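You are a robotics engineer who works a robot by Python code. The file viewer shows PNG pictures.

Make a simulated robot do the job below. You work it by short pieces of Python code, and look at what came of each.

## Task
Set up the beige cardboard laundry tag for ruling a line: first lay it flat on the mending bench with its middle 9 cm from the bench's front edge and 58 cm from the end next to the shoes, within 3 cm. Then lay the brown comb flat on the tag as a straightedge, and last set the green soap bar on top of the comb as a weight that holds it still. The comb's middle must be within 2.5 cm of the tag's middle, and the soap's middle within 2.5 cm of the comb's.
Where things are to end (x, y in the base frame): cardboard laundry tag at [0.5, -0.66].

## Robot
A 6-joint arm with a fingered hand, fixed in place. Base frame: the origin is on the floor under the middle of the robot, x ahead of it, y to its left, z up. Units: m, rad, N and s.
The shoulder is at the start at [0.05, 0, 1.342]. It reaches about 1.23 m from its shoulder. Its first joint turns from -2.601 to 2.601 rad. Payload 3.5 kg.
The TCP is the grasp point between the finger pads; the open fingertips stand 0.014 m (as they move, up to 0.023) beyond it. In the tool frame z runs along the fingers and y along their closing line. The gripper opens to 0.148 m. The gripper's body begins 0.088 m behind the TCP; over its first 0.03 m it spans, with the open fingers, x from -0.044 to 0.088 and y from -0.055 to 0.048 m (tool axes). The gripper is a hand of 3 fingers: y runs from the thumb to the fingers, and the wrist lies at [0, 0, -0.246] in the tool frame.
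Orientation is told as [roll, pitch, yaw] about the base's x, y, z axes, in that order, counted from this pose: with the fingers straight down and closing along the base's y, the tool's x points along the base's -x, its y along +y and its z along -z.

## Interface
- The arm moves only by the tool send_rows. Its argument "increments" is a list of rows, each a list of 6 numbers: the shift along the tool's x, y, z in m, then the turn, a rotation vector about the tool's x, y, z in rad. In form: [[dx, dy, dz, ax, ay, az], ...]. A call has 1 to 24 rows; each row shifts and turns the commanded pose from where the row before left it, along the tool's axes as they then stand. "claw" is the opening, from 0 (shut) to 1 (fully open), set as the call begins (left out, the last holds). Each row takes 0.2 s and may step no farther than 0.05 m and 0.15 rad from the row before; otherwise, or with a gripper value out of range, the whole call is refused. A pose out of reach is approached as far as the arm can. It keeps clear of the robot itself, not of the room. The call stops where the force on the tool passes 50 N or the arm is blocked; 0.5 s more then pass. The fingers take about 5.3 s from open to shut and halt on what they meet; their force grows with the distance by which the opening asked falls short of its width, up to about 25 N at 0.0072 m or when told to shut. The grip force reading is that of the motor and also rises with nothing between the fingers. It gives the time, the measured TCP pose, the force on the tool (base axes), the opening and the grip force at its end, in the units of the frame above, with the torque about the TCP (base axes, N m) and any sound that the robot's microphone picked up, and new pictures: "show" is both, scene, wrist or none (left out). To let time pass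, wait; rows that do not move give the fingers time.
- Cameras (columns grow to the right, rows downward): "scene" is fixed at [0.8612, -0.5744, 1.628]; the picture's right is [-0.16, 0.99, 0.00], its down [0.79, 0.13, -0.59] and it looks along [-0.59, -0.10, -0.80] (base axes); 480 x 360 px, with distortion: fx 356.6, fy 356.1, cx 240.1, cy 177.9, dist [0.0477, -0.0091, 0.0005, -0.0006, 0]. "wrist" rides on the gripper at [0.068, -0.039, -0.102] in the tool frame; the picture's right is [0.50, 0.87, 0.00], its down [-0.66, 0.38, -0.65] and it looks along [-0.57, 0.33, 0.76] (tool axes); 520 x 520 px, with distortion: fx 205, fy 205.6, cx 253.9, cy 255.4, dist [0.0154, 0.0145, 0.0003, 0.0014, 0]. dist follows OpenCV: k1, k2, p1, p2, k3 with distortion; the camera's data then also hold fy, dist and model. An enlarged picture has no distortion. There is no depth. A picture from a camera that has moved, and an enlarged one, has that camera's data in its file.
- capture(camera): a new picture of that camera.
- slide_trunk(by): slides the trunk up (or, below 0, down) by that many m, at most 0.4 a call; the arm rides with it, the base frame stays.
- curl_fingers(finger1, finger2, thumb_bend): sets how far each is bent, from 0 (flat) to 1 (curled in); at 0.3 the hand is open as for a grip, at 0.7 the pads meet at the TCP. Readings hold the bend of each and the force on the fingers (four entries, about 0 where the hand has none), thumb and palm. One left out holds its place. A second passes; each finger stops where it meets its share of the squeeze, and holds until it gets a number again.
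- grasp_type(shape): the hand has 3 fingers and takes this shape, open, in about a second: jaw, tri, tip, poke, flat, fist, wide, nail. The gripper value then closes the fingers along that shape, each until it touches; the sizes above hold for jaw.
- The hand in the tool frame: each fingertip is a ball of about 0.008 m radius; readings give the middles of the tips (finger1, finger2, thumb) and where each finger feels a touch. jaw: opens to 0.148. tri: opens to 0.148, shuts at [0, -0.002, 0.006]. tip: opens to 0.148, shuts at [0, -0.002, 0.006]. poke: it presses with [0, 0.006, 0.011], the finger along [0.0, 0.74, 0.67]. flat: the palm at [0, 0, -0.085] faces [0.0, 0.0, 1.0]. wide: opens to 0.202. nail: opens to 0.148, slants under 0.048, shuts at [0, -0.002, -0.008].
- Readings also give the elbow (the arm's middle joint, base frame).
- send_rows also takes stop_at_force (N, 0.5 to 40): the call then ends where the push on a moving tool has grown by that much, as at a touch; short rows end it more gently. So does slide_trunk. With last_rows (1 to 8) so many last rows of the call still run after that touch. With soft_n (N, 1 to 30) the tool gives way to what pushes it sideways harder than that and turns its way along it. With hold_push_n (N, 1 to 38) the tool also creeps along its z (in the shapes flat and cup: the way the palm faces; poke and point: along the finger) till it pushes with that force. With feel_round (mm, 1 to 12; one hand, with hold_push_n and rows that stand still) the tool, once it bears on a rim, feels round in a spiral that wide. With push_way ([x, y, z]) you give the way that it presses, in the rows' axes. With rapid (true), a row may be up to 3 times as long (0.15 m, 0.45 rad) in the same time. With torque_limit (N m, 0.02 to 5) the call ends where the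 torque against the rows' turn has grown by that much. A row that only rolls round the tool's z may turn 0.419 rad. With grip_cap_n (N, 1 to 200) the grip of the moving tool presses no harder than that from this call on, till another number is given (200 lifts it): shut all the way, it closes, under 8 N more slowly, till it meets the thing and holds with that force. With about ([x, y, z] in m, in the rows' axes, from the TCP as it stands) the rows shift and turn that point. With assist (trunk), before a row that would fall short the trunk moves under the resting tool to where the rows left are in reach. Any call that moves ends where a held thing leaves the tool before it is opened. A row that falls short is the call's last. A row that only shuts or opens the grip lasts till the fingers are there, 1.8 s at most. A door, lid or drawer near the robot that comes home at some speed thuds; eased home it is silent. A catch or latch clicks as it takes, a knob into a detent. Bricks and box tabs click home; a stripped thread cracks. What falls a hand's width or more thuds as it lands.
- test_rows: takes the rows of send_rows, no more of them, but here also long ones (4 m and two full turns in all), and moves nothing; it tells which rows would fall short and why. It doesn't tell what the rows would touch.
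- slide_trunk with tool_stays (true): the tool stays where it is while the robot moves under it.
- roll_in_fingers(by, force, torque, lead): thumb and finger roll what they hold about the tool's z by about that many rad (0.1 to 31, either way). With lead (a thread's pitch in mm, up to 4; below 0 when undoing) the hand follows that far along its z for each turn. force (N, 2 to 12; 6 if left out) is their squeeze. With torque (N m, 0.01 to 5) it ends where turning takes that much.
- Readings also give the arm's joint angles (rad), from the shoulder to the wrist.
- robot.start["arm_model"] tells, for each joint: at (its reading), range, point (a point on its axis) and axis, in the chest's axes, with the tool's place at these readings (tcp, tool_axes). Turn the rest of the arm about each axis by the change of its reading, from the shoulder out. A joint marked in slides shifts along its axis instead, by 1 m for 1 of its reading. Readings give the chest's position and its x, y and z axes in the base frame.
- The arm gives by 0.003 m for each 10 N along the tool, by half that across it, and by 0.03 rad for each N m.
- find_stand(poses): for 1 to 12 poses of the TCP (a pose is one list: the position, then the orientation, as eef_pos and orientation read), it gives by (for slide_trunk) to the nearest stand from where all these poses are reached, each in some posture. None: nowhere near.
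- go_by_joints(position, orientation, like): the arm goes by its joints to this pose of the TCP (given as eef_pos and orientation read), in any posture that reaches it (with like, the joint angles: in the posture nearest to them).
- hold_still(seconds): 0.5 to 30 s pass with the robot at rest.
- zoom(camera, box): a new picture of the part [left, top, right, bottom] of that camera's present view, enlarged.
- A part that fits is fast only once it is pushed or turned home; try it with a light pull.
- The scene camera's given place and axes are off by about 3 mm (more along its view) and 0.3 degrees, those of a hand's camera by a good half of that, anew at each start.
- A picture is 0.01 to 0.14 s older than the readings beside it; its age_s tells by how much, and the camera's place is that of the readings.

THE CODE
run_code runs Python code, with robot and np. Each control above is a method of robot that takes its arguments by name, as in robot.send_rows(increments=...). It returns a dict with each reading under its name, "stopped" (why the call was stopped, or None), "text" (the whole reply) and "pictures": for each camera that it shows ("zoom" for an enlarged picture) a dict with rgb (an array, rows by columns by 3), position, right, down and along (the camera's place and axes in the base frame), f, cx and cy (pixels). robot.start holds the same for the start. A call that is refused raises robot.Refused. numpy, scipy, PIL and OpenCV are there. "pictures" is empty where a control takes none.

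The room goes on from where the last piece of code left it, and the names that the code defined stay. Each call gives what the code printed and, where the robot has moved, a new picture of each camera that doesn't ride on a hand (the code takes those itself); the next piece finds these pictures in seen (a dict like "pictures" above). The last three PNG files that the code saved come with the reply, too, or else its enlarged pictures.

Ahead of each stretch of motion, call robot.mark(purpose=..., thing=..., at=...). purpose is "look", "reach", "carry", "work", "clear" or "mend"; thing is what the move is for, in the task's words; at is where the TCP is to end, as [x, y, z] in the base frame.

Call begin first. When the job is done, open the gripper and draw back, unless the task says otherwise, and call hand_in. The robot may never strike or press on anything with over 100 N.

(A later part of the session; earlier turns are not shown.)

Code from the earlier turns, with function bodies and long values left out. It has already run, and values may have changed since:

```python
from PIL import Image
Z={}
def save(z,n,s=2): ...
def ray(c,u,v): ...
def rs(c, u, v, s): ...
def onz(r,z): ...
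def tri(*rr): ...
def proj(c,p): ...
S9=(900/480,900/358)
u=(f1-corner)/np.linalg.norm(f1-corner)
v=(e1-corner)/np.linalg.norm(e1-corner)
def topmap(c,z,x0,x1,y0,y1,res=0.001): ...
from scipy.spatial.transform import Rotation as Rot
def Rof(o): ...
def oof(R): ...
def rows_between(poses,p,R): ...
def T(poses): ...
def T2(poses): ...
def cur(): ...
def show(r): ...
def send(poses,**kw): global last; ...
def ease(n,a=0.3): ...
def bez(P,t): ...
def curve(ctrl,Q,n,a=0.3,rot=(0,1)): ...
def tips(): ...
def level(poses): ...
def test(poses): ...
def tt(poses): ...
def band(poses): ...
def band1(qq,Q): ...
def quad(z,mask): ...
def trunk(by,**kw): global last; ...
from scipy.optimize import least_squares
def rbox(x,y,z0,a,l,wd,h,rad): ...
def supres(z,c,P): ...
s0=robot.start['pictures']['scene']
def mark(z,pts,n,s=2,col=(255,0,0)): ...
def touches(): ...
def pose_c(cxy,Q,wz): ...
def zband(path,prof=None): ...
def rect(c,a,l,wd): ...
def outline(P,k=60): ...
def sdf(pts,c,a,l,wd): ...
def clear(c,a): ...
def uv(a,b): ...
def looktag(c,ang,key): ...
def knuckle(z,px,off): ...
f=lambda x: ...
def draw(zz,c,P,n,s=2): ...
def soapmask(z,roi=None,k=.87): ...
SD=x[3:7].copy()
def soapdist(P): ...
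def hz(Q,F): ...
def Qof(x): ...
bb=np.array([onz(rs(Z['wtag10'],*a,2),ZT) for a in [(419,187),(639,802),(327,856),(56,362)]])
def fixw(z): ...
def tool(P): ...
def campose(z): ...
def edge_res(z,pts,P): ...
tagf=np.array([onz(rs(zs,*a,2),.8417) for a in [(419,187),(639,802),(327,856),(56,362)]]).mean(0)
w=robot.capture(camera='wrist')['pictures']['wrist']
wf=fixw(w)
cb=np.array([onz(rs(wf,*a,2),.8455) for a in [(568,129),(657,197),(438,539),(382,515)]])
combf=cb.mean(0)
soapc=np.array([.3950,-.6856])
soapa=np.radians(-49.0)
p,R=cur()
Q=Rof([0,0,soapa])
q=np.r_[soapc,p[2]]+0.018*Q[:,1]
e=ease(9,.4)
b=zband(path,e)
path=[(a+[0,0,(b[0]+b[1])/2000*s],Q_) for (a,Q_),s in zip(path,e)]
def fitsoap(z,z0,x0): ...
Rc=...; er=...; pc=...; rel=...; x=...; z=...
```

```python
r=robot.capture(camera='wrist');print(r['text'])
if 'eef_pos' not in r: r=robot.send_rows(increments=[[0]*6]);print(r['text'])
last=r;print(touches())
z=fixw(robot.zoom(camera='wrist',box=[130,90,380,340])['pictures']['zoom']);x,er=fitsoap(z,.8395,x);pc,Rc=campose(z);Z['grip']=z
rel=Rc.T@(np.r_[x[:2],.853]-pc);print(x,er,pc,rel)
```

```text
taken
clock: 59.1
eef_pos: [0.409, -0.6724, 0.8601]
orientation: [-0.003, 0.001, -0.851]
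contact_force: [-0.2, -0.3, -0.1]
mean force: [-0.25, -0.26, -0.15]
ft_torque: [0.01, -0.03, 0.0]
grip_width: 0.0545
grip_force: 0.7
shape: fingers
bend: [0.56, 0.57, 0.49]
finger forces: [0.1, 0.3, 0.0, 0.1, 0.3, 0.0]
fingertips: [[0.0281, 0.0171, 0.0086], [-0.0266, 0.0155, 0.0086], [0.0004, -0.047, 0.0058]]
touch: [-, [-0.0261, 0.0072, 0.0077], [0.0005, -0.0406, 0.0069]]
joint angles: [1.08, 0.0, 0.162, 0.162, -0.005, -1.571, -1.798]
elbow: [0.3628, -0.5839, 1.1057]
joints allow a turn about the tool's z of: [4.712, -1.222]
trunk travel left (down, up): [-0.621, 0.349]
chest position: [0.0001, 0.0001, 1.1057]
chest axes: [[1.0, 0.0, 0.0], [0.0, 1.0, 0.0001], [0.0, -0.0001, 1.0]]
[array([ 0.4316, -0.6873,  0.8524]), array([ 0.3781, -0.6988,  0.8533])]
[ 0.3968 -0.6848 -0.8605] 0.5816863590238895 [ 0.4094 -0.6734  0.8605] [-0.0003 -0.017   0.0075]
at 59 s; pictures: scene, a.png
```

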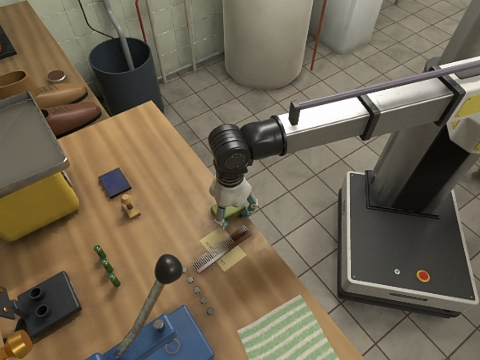

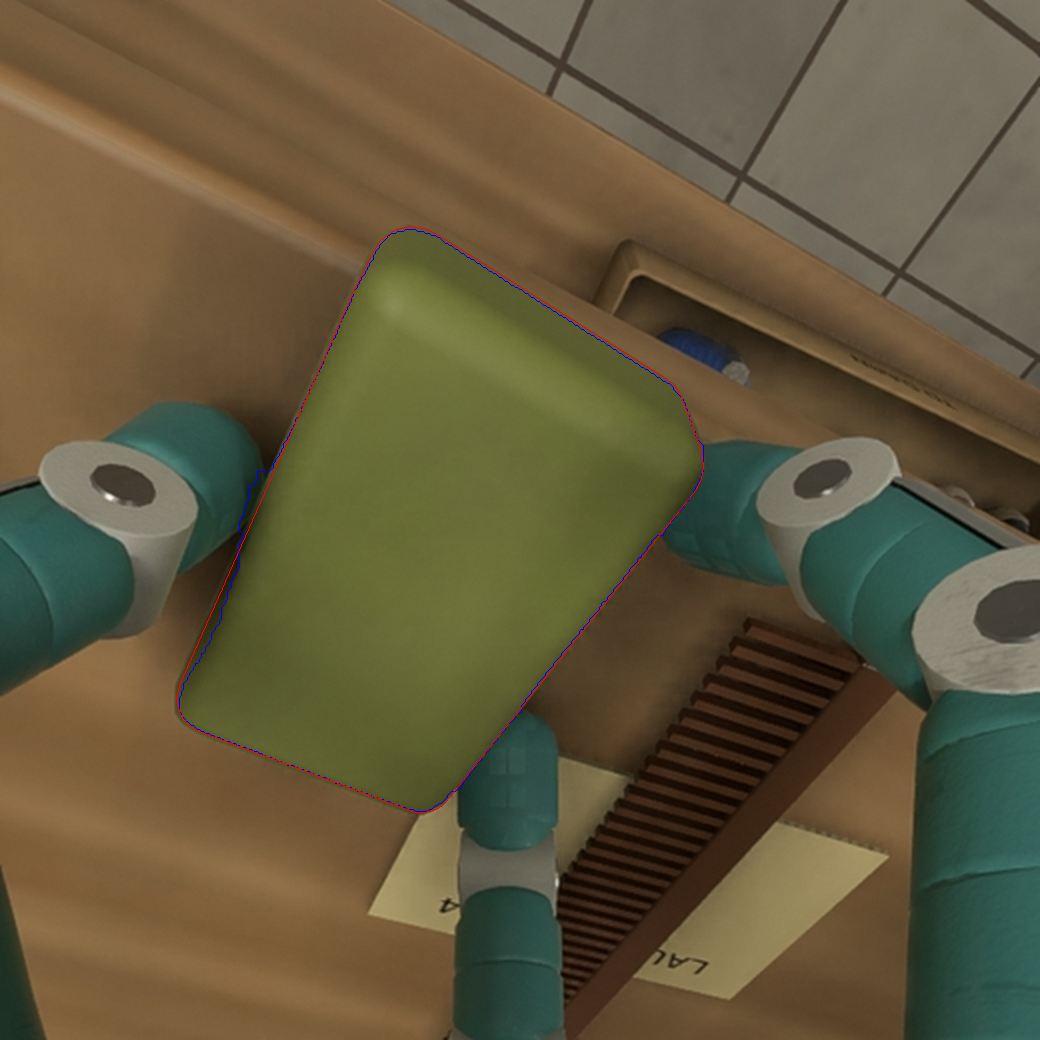

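```python
last=robot.curl_fingers(finger1=.66,finger2=.66,thumb_bend=.54);show(last);print(touches())
z=fixw(robot.zoom(camera='wrist',box=[130,90,380,340])['pictures']['zoom']);x,er=fitsoap(z,.8395,x);pc,Rc=campose(z);Z['grip']=z
rel=Rc.T@(np.r_[x[:2],.853]-pc);print(x,er,pc,rel)
```

```text
clock: 60.0
eef_pos: [0.409, -0.6723, 0.8602]
orientation: [-0.005, 0.001, -0.851]
contact_force: [0.0, -0.1, 1.5]
mean force: [0.08, 0.0, 1.38]
ft_torque: [-0.02, 0.03, 0.02]
grip_width: 0.0501
grip_force: 5.4
shape: fingers
bend: [0.58, 0.59, 0.51]
finger forces: [2.7, 2.7, 0.0, 0.0, 5.1, 0.1]
fingertips: [[0.0242, 0.0158, 0.0095], [-0.0231, 0.0146, 0.0089], [0.0003, -0.0449, 0.0054]]
touch: [[0.0237, 0.0089, 0.0087], [-0.0231, 0.0085, 0.0093], [0.001, -0.0389, 0.0062]]
joint angles: [1.08, 0.0, 0.162, 0.162, -0.005, -1.571, -1.798]
elbow: [0.3628, -0.5839, 1.1057]
trunk travel left (down, up): [-0.621, 0.349]
chest position: [0.0001, 0.0002, 1.1057]
chest axes: [[1.0, 0.0, 0.0001], [0.0, 1.0, 0.0], [-0.0001, 0.0, 1.0]]
[array([ 0.4   , -0.6486,  0.8515]), array([ 0.4306, -0.6841,  0.8508]), array([ 0.3791, -0.6972,  0.8542])]
[ 0.3974 -0.6843 -0.8672] 0.5061465785964231 [ 0.4094 -0.6733  0.8606] [-0.0004 -0.0162  0.0076]
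at 60 s; pictures: scene, a.png
```

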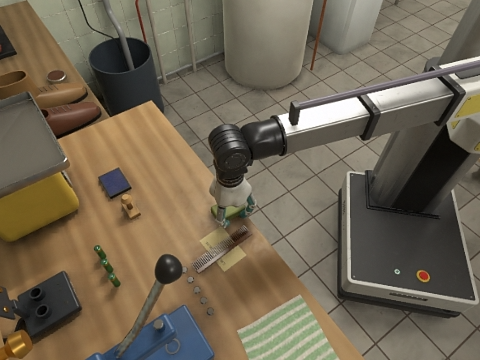

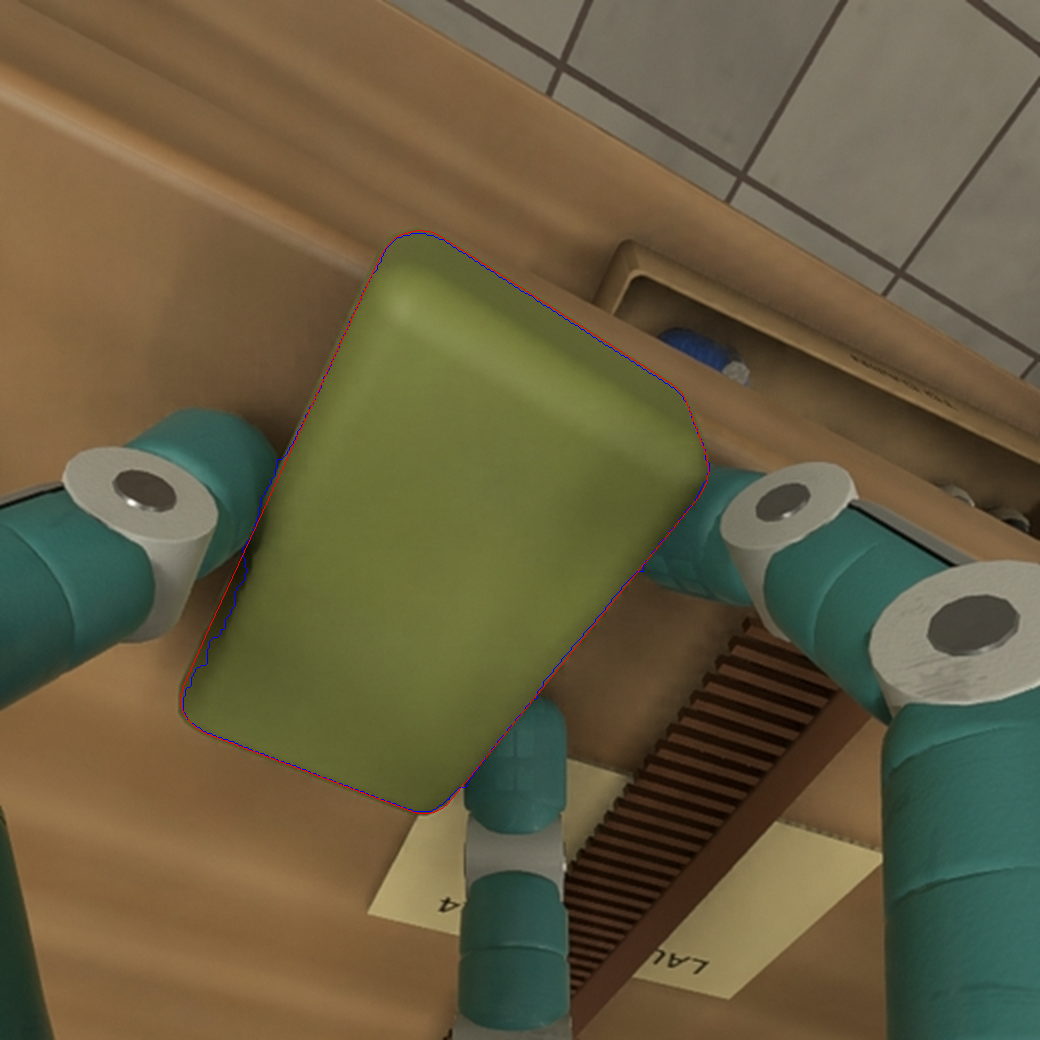

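```python
cs=np.array([onz(rs(Z['stack'],*a,3),.8455) for a in [(978,327),(1070,417),(492,843),(401,738)]]);print(cs.mean(0),combf,np.degrees(np.arctan2(*(cs[2]-cs[1])[1::-1])))
combm2=(cs.mean(0)+2*combf)/3
Qs=Rof([0,0,np.arctan2(*(cs[2]-cs[1])[1::-1])])
robot.mark(purpose='carry',thing='green soap bar',at=[float(a) for a in np.r_[(combm2+.0155*Qs[:,1])[:2],.866]])
trunk(0.018);print(touches())
z=fixw(robot.zoom(camera='wrist',box=[130,90,380,340])['pictures']['zoom']);pc,Rc=campose(z);x,er=fitsoap(z,pc[2]-.021,x)
rel=Rc.T@(np.r_[x[:2],pc[2]-.0075]-pc);print(x,er,pc,rel)
```

```text
[ 0.5027 -0.6773  0.8455] [ 0.5001 -0.6785  0.8455] -41.5672148725399
clock: 60.9
eef_pos: [0.4085, -0.6731, 0.8769]
orientation: [-0.005, 0.001, -0.851]
contact_force: [0.2, 0.1, -0.1]
ft_torque: [0.01, -0.02, 0.0]
grip_width: 0.05
grip_force: 4.6
shape: fingers
bend: [0.58, 0.59, 0.51]
finger forces: [2.3, 2.6, 0.0, 0.1, 5.0, 0.1]
fingertips: [[0.0242, 0.0158, 0.0095], [-0.0231, 0.0146, 0.0089], [0.0009, -0.0449, 0.0058]]
touch: [[0.0241, 0.0091, 0.0086], [-0.0226, 0.008, 0.0083], [0.0005, -0.0391, 0.0063]]
joint angles: [1.08, 0.0, 0.162, 0.162, -0.005, -1.571, -1.798]
elbow: [0.3631, -0.5857, 1.1223]
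trunk travel left (down, up): [-0.639, 0.331]
chest position: [-0.0015, 0.0003, 1.1231]
chest axes: [[1.0, 0.0, 0.0], [0.0, 1.0, 0.0002], [0.0, -0.0002, 1.0]]
[array([ 0.3994, -0.649 ,  0.8683]), array([ 0.4294, -0.6848,  0.8685]), array([ 0.3787, -0.6985,  0.8708])]
[ 0.3965 -0.6842 -0.8625] 0.6442808652035416 [ 0.4086 -0.6733  0.8776] [-0.0002 -0.0163  0.0075]
at 61 s; pictures: scene, a.png
```

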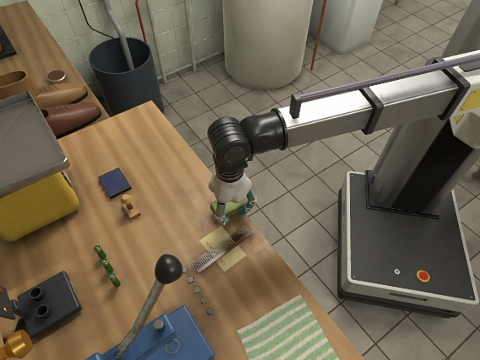

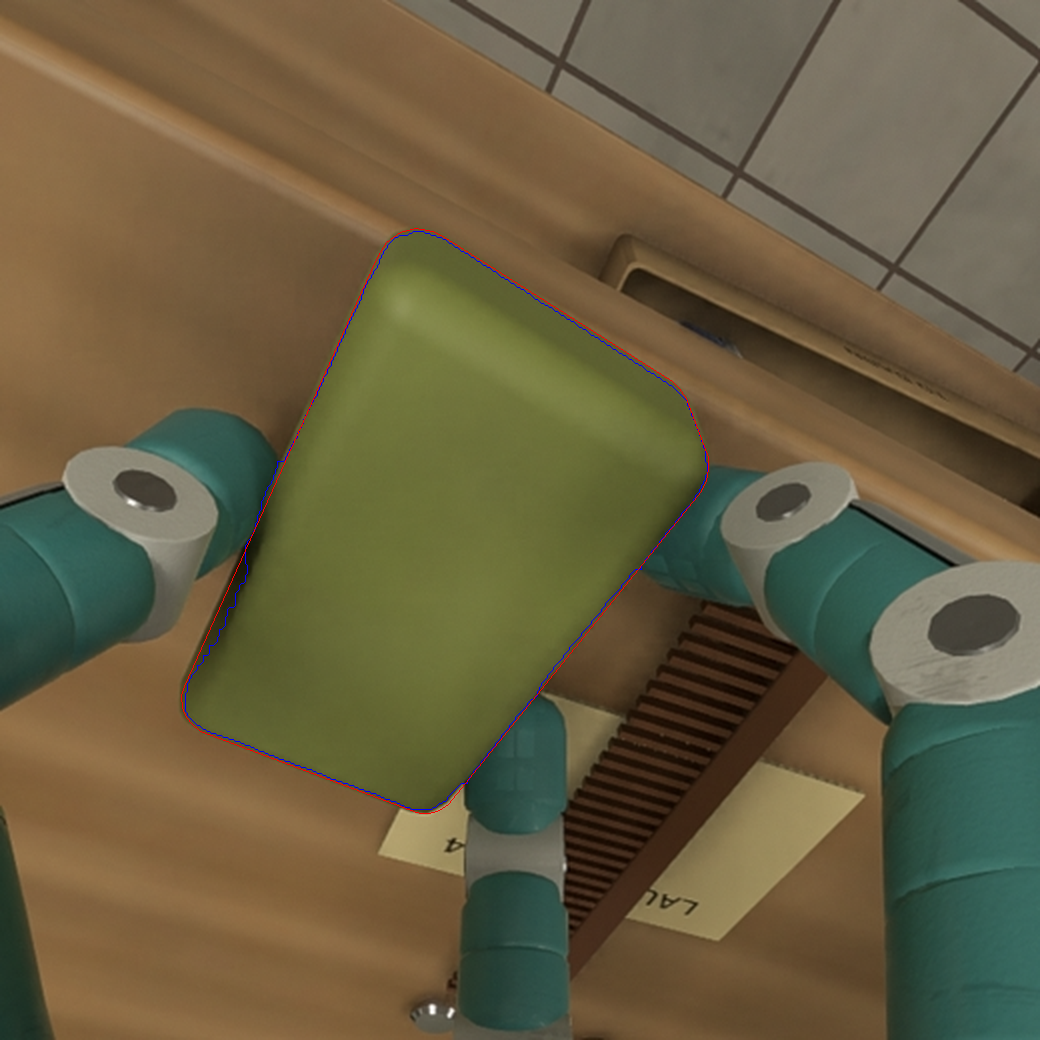

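```python
p,R=cur()
Q=Rot.from_euler('z',oof(Qs)[2]+.012).as_matrix()@Rof([-.002,0,0])
q=combm2+.016*Q[:,1];q[2]=p[2]
path=level(curve([q],Q,9,a=.4));e=ease(9,.4);b=zband(path,e);print(b)
path=[(a+[0,0,(b[0]+b[1])/2000*s],Q_) for (a,Q_),s in zip(path,e)]
if test(path):
    send(path)
    w=fixw(robot.capture(camera='wrist')['pictures']['wrist']);mark(w,list(cb),'w')
    z=fixw(robot.zoom(camera='wrist',box=[130,90,380,340])['pictures']['zoom']);pc,Rc=campose(z);x,er=fitsoap(z,pc[2]-.0215,[*combm2[:2],oof(Qs)[2]])
    print(x,er,combm2,oof(Qs))
    if er<1.5 and np.linalg.norm(x[:2]-combm2[:2])<.004:
        trunk(-0.0125,stop_at_force=2)
        z=fixw(robot.zoom(camera='wrist',box=[130,40,400,340])['pictures']['zoom']);save(z,'b');print(campose(z)[0])
```

```text
(-2.0, 2.5, 10)
every row is in reach
fingertips at the last pose, as now bent (base frame): [[0.504, -0.639, 0.87], [0.539, -0.67, 0.87], [0.482, -0.7, 0.871]]
clock: 63.1
eef_pos: [0.5122, -0.6669, 0.8771]
orientation: [-0.001, 0.002, -0.719]
contact_force: [-0.3, 0.1, -0.7]
ft_torque: [0.02, -0.03, -0.04]
grip_width: 0.05
grip_force: 4.9
shape: fingers
bend: [0.58, 0.59, 0.51]
finger forces: [2.4, 2.5, 0.0, 0.0, 5.0, 0.1]
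fingertips: [[0.0242, 0.0158, 0.0095], [-0.0231, 0.0146, 0.0089], [0.0009, -0.0449, 0.0058]]
touch: [[0.0235, 0.009, 0.0092], [-0.023, 0.0078, 0.0092], [0.0, -0.04, 0.0052]]
joint angles: [0.965, 0.0, 0.187, 0.187, 0.0, -1.573, -1.817]
elbow: [0.4562, -0.5858, 1.1231]
joints allow a turn about the tool's z of: [4.712, -1.047]
trunk travel left (down, up): [-0.639, 0.331]
chest position: [0.0, -0.0017, 1.1243]
chest axes: [[1.0, 0.0, -0.0001], [0.0, 1.0, 0.0001], [0.0001, -0.0001, 1.0]]
[ 0.5022 -0.6784 -0.7397] 1.0139525126059883 [ 0.5009 -0.6781  0.8455] [ 0.      0.     -0.7255]
clock: 64.8
eef_pos: [0.5112, -0.6663, 0.8656]
orientation: [-0.001, 0.002, -0.719]
contact_force: [-0.4, 0.1, 1.3]
ft_torque: [0.0, 0.01, -0.01]
grip_width: 0.05
grip_force: 4.9
shape: fingers
bend: [0.58, 0.59, 0.51]
finger forces: [2.5, 2.7, 0.1, 0.0, 5.1, 0.1]
fingertips: [[0.0242, 0.0158, 0.0095], [-0.0231, 0.0146, 0.0089], [0.0009, -0.0449, 0.0058]]
touch: [[0.0246, 0.0093, 0.0093], [-0.0228, 0.0078, 0.0089], [-0.0001, -0.0387, 0.007]]
joint angles: [0.965, 0.0, 0.187, 0.187, -0.002, -1.573, -1.817]
elbow: [0.459, -0.5826, 1.1089]
trunk travel left (down, up): [-0.626, 0.344]
chest position: [0.0007, -0.0004, 1.1119]
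chest axes: [[1.0, 0.0, 0.0], [0.0, 1.0, 0.0], [0.0, 0.0, 1.0]]
stopped: the force on the tool changed by as much as was asked; the commanded pose is now the measured one
[ 0.512  -0.665   0.8662]
at 65 s; pictures: scene, w.png, a.png, b.png
```

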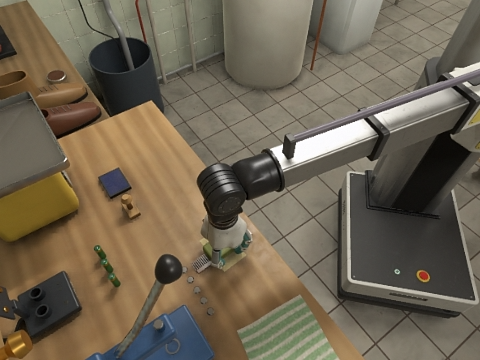

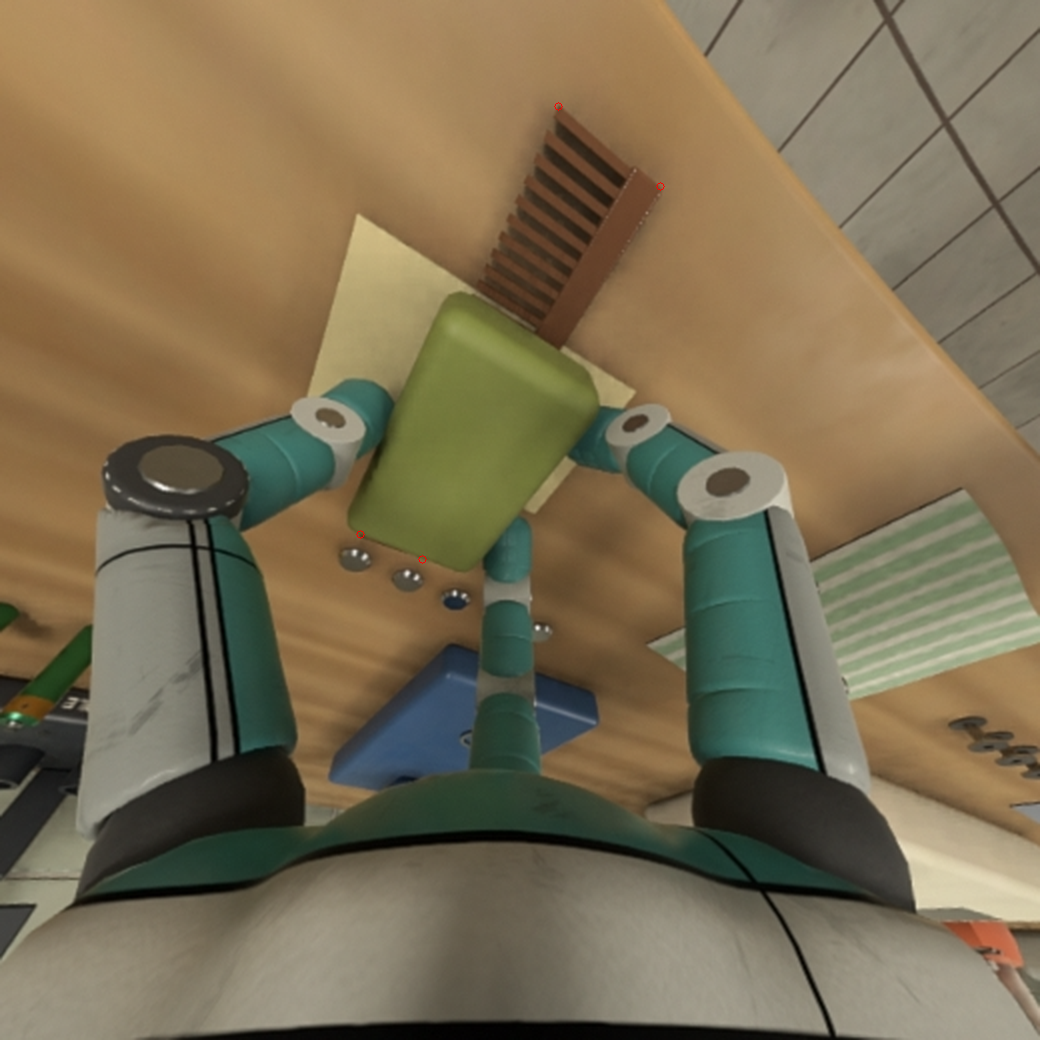

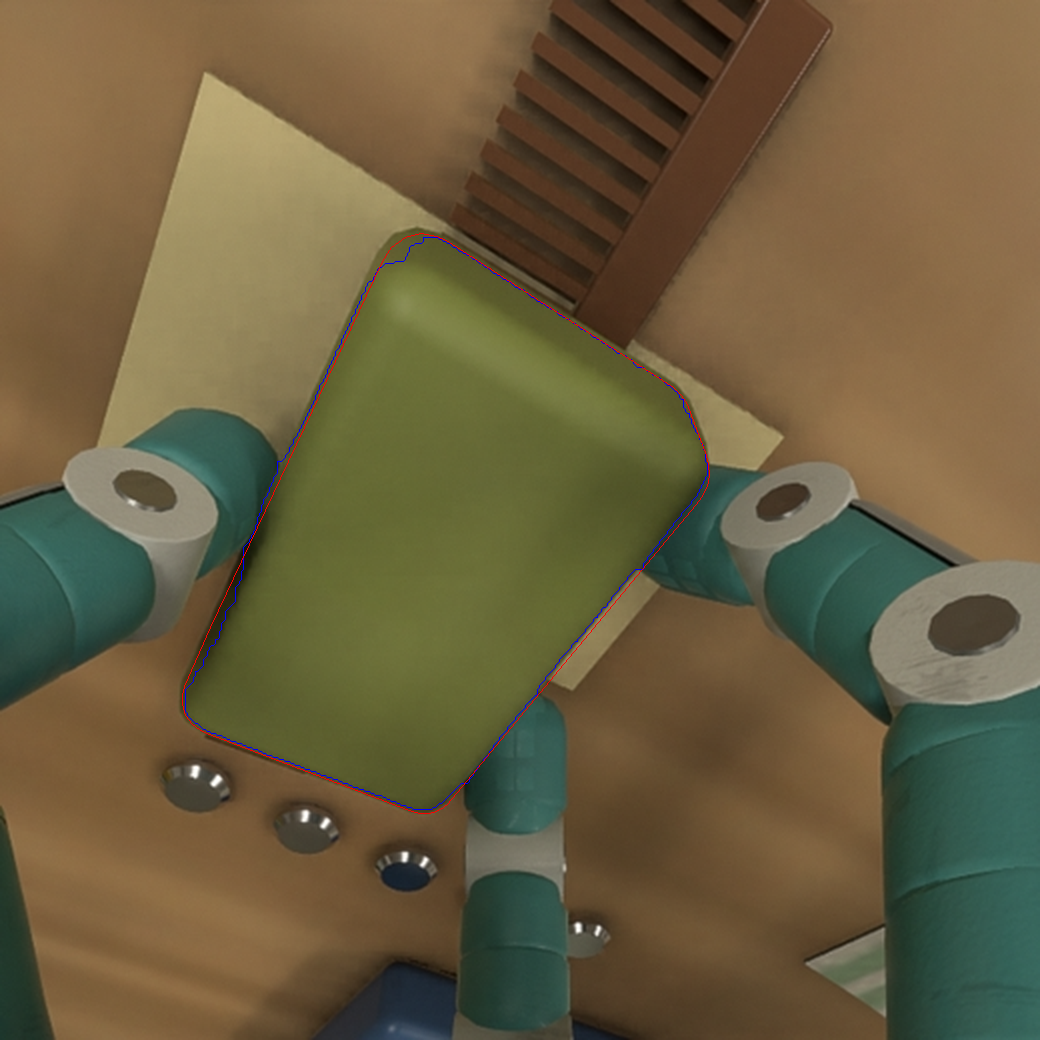

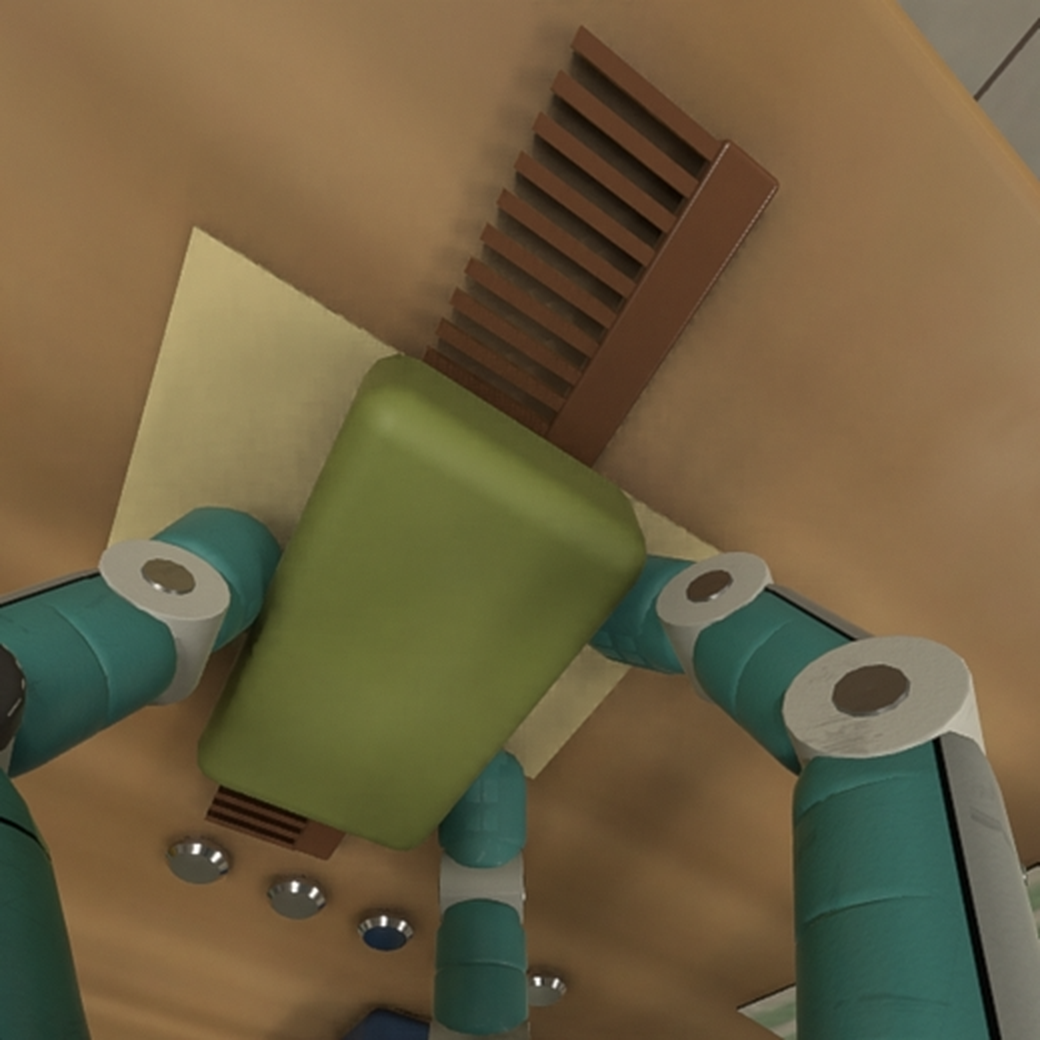

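```python
p,R=cur();back=np.array([-.09,.13,0])
robot.mark(purpose='clear',thing='green soap bar',at=[float(a) for a in p+back+[0,0,.12]])
last=robot.curl_fingers(finger1=.3,finger2=.3,thumb_bend=.3);show(last)
ft=np.array(last['fingertips'])
if not touches() and ft[2,1]<-.051 and min(ft[0,1],ft[1,1])>.018:
    trunk(0.12)
    p,R=cur();path=level(curve([p+back],R,7,a=.4));e=ease(7,.4);b=zband(path,e)
    path=[(a+[0,0,(b[0]+b[1])/2000*s],Q_) for (a,Q_),s in zip(path,e)]
    if test(path): send(path)
w=fixw(robot.capture(camera='wrist')['pictures']['wrist']);save(w,'w')
z=robot.zoom(camera='scene',box=[182,208,262,288])['pictures']['zoom'];save(z,'s',3);Z['final']=z
```

```text
clock: 66.1
eef_pos: [0.5112, -0.6664, 0.8655]
orientation: [-0.001, 0.002, -0.719]
contact_force: [1.0, -0.2, -0.2]
mean force: [0.1, -0.13, 0.05]
ft_torque: [0.01, -0.01, 0.0]
grip_width: 0.0859
grip_force: 0.0
shape: fingers
bend: [0.44, 0.44, 0.48]
finger forces: [0.0, 0.0, 0.0, 0.0, 0.0, 0.0]
fingertips: [[0.0484, 0.027, 0.0114], [-0.0481, 0.0275, 0.0112], [-0.0001, -0.0611, 0.0088]]
joint angles: [0.965, 0.0, 0.187, 0.187, 0.0, -1.573, -1.817]
elbow: [0.459, -0.5826, 1.1089]
trunk travel left (down, up): [-0.626, 0.344]
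chest position: [0.0007, -0.0005, 1.1118]
chest axes: [[1.0, 0.0, 0.0], [0.0, 1.0, 0.0001], [0.0, -0.0001, 1.0]]
clock: 68.1
eef_pos: [0.5121, -0.6669, 0.985]
orientation: [-0.001, 0.002, -0.719]
contact_force: [-0.6, 0.1, 0.2]
ft_torque: [-0.02, -0.01, 0.0]
grip_width: 0.1268
grip_force: 0.1
shape: fingers
bend: [0.3, 0.3, 0.3]
finger forces: [0.0, 0.1, 0.0, 0.0, 0.0, 0.0]
fingertips: [[0.0711, 0.041, 0.0062], [-0.071, 0.0412, 0.0058], [0.0001, -0.0821, 0.0061]]
joint angles: [0.965, 0.0, 0.187, 0.187, 0.0, -1.573, -1.817]
elbow: [0.4556, -0.5855, 1.2296]
trunk travel left (down, up): [-0.746, 0.224]
chest position: [0.0001, 0.0005, 1.2311]
chest axes: [[1.0, 0.0, 0.0], [0.0, 1.0, 0.0], [0.0, 0.0, 1.0]]
every row is in reach
fingertips at the last pose, as now bent (base frame): [[0.396, -0.46, 0.981], [0.503, -0.553, 0.981], [0.368, -0.599, 0.981]]
clock: 69.9
eef_pos: [0.4214, -0.5377, 0.9858]
orientation: [-0.001, 0.002, -0.719]
contact_force: [-0.6, 0.4, 0.3]
ft_torque: [0.01, -0.01, -0.01]
grip_width: 0.1272
grip_force: 0.1
shape: fingers
bend: [0.3, 0.3, 0.3]
finger forces: [0.1, 0.0, 0.0, 0.0, 0.0, 0.0]
fingertips: [[0.0711, 0.041, 0.0062], [-0.071, 0.0412, 0.0058], [0.0001, -0.0821, 0.0061]]
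joint angles: [0.965, 0.0, 0.106, 0.106, 0.0, -1.573, -1.817]
elbow: [0.3634, -0.4549, 1.232]
joints allow a turn about the tool's z of: [4.712, -1.047]
trunk travel left (down, up): [-0.746, 0.224]
chest position: [0.0001, -0.0005, 1.2318]
chest axes: [[1.0, 0.0, 0.0], [0.0, 1.0, 0.0], [0.0, 0.0, 1.0]]
at 70 s; pictures: scene, w.png, s.png
```

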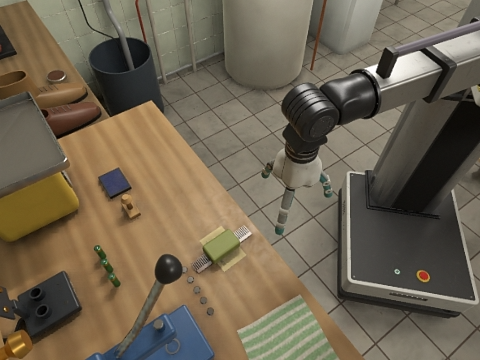

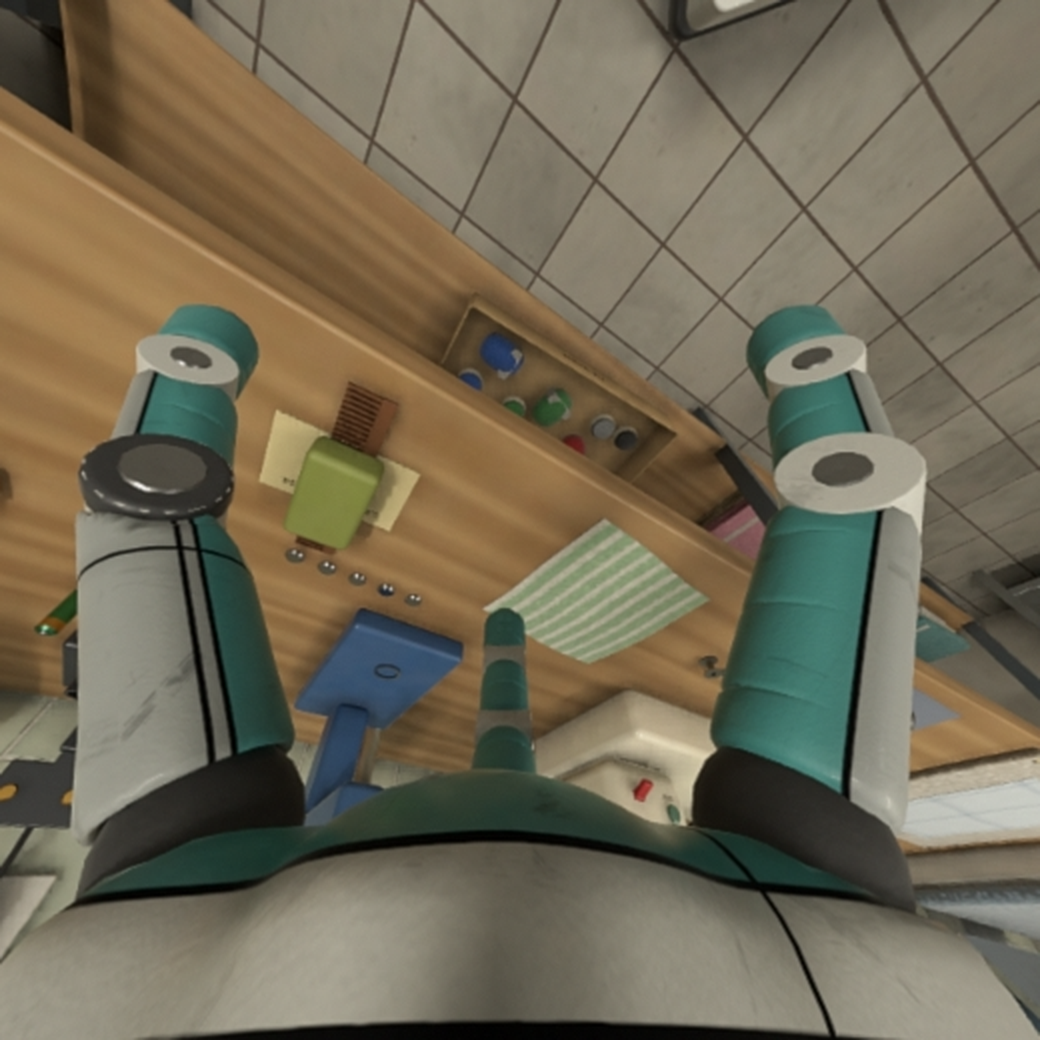

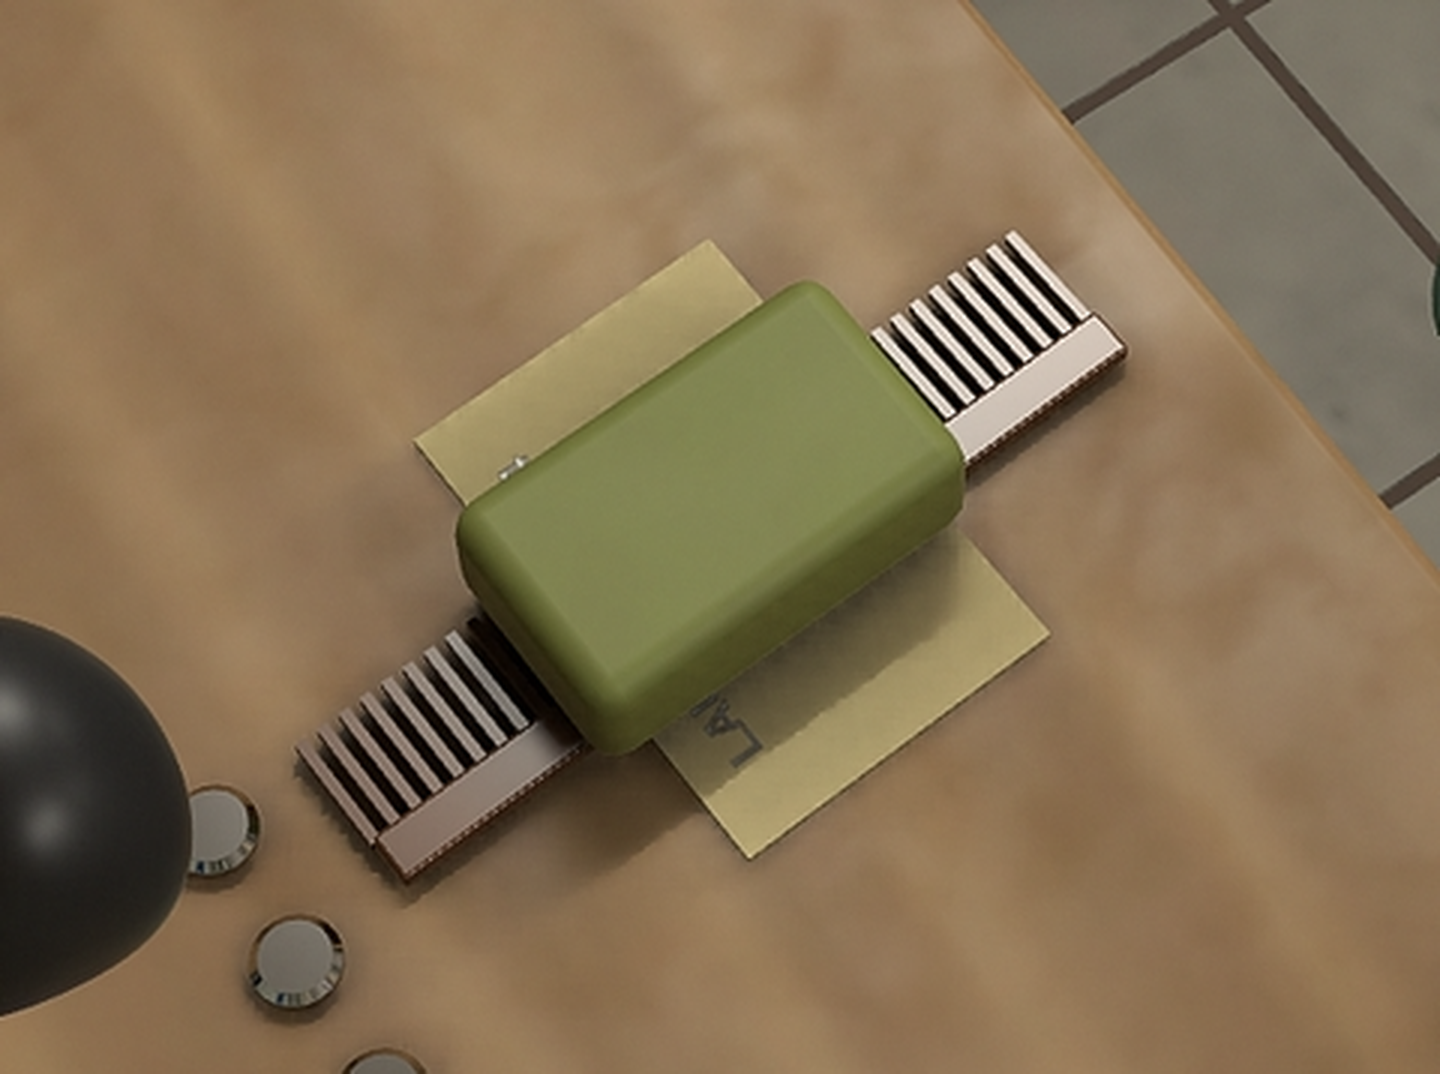

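```python
z=Z['final']
tg=np.array([onz(rs(z,*a,3),.8415) for a in [(709,239),(1050,632),(750,857),(414,440)]]).mean(0)
cm=np.array([onz(rs(z,*a,3),.8455) for a in [(1016,228),(1129,349),(407,879),(293,751)]]).mean(0)
sx,er=fitsoap(z,.8455,[*cm[:2],-.73])
cn=onz(rs(Z['tag'],688,3,S9),.838)
print('tag',tg,'from end',(tg-cn)@u,'from front',(tg-cn)@v,'to given',np.linalg.norm(tg[:2]-[.5,-.66]))
tgw=np.array([onz(rs(w,*a,2),.8415) for a in [(276,410),(420,474),(390,531),(260,482)]]).mean(0);print('tag by wrist',tgw)
print('comb-tag',np.linalg.norm((cm-tg)[:2]),'soap-comb',np.linalg.norm(sx[:2]-cm[:2]),er)
s=robot.capture(camera='scene')['pictures']['scene']
df=np.abs(s['rgb'].astype(int)-s0['rgb']).clip(0,85).astype(np.uint8)*3
Image.fromarray(df).resize((960,720)).save('d.png')
```

```text
tag [ 0.4996 -0.6773  0.8415] from end 0.5730601731063234 from front 0.09601954017274462 to given 0.017330504227544452
tag by wrist [ 0.4959 -0.6776  0.8415]
comb-tag 0.0032892960968004944 soap-comb 0.002517168527784328 3.7792603348656164
at 70 s; pictures: a.png, d.png
```

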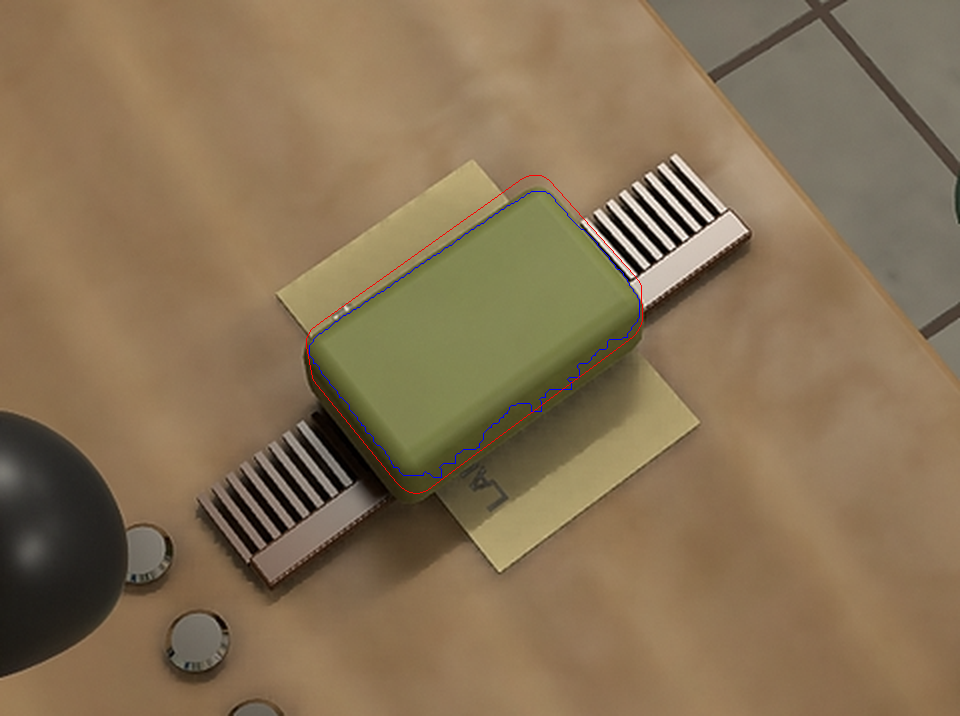

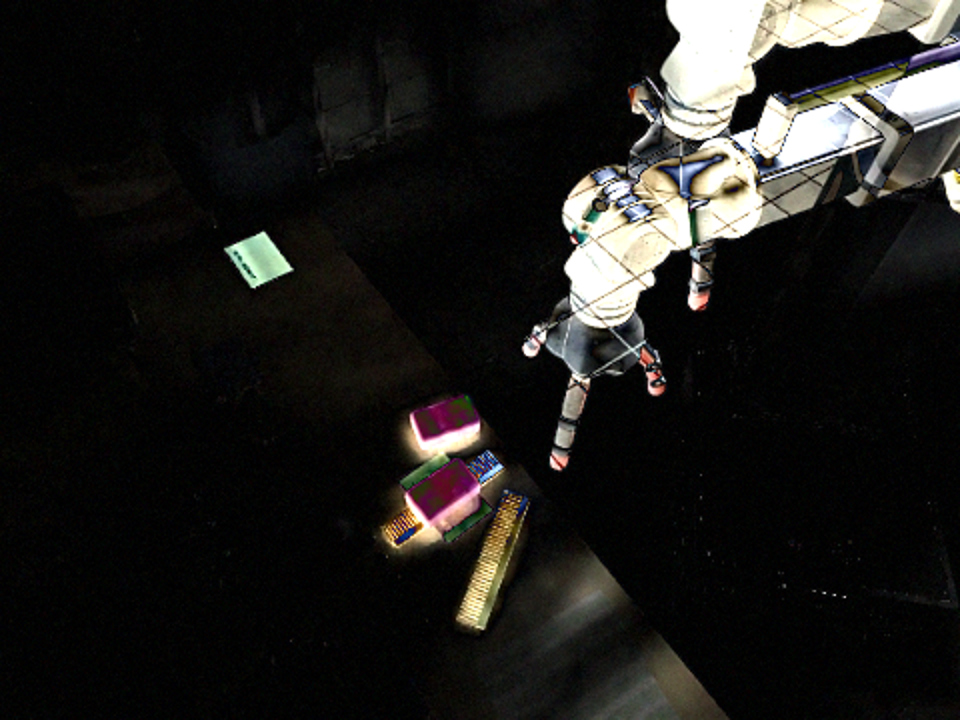

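Request:
hand_in()

```text
Handed in.
```

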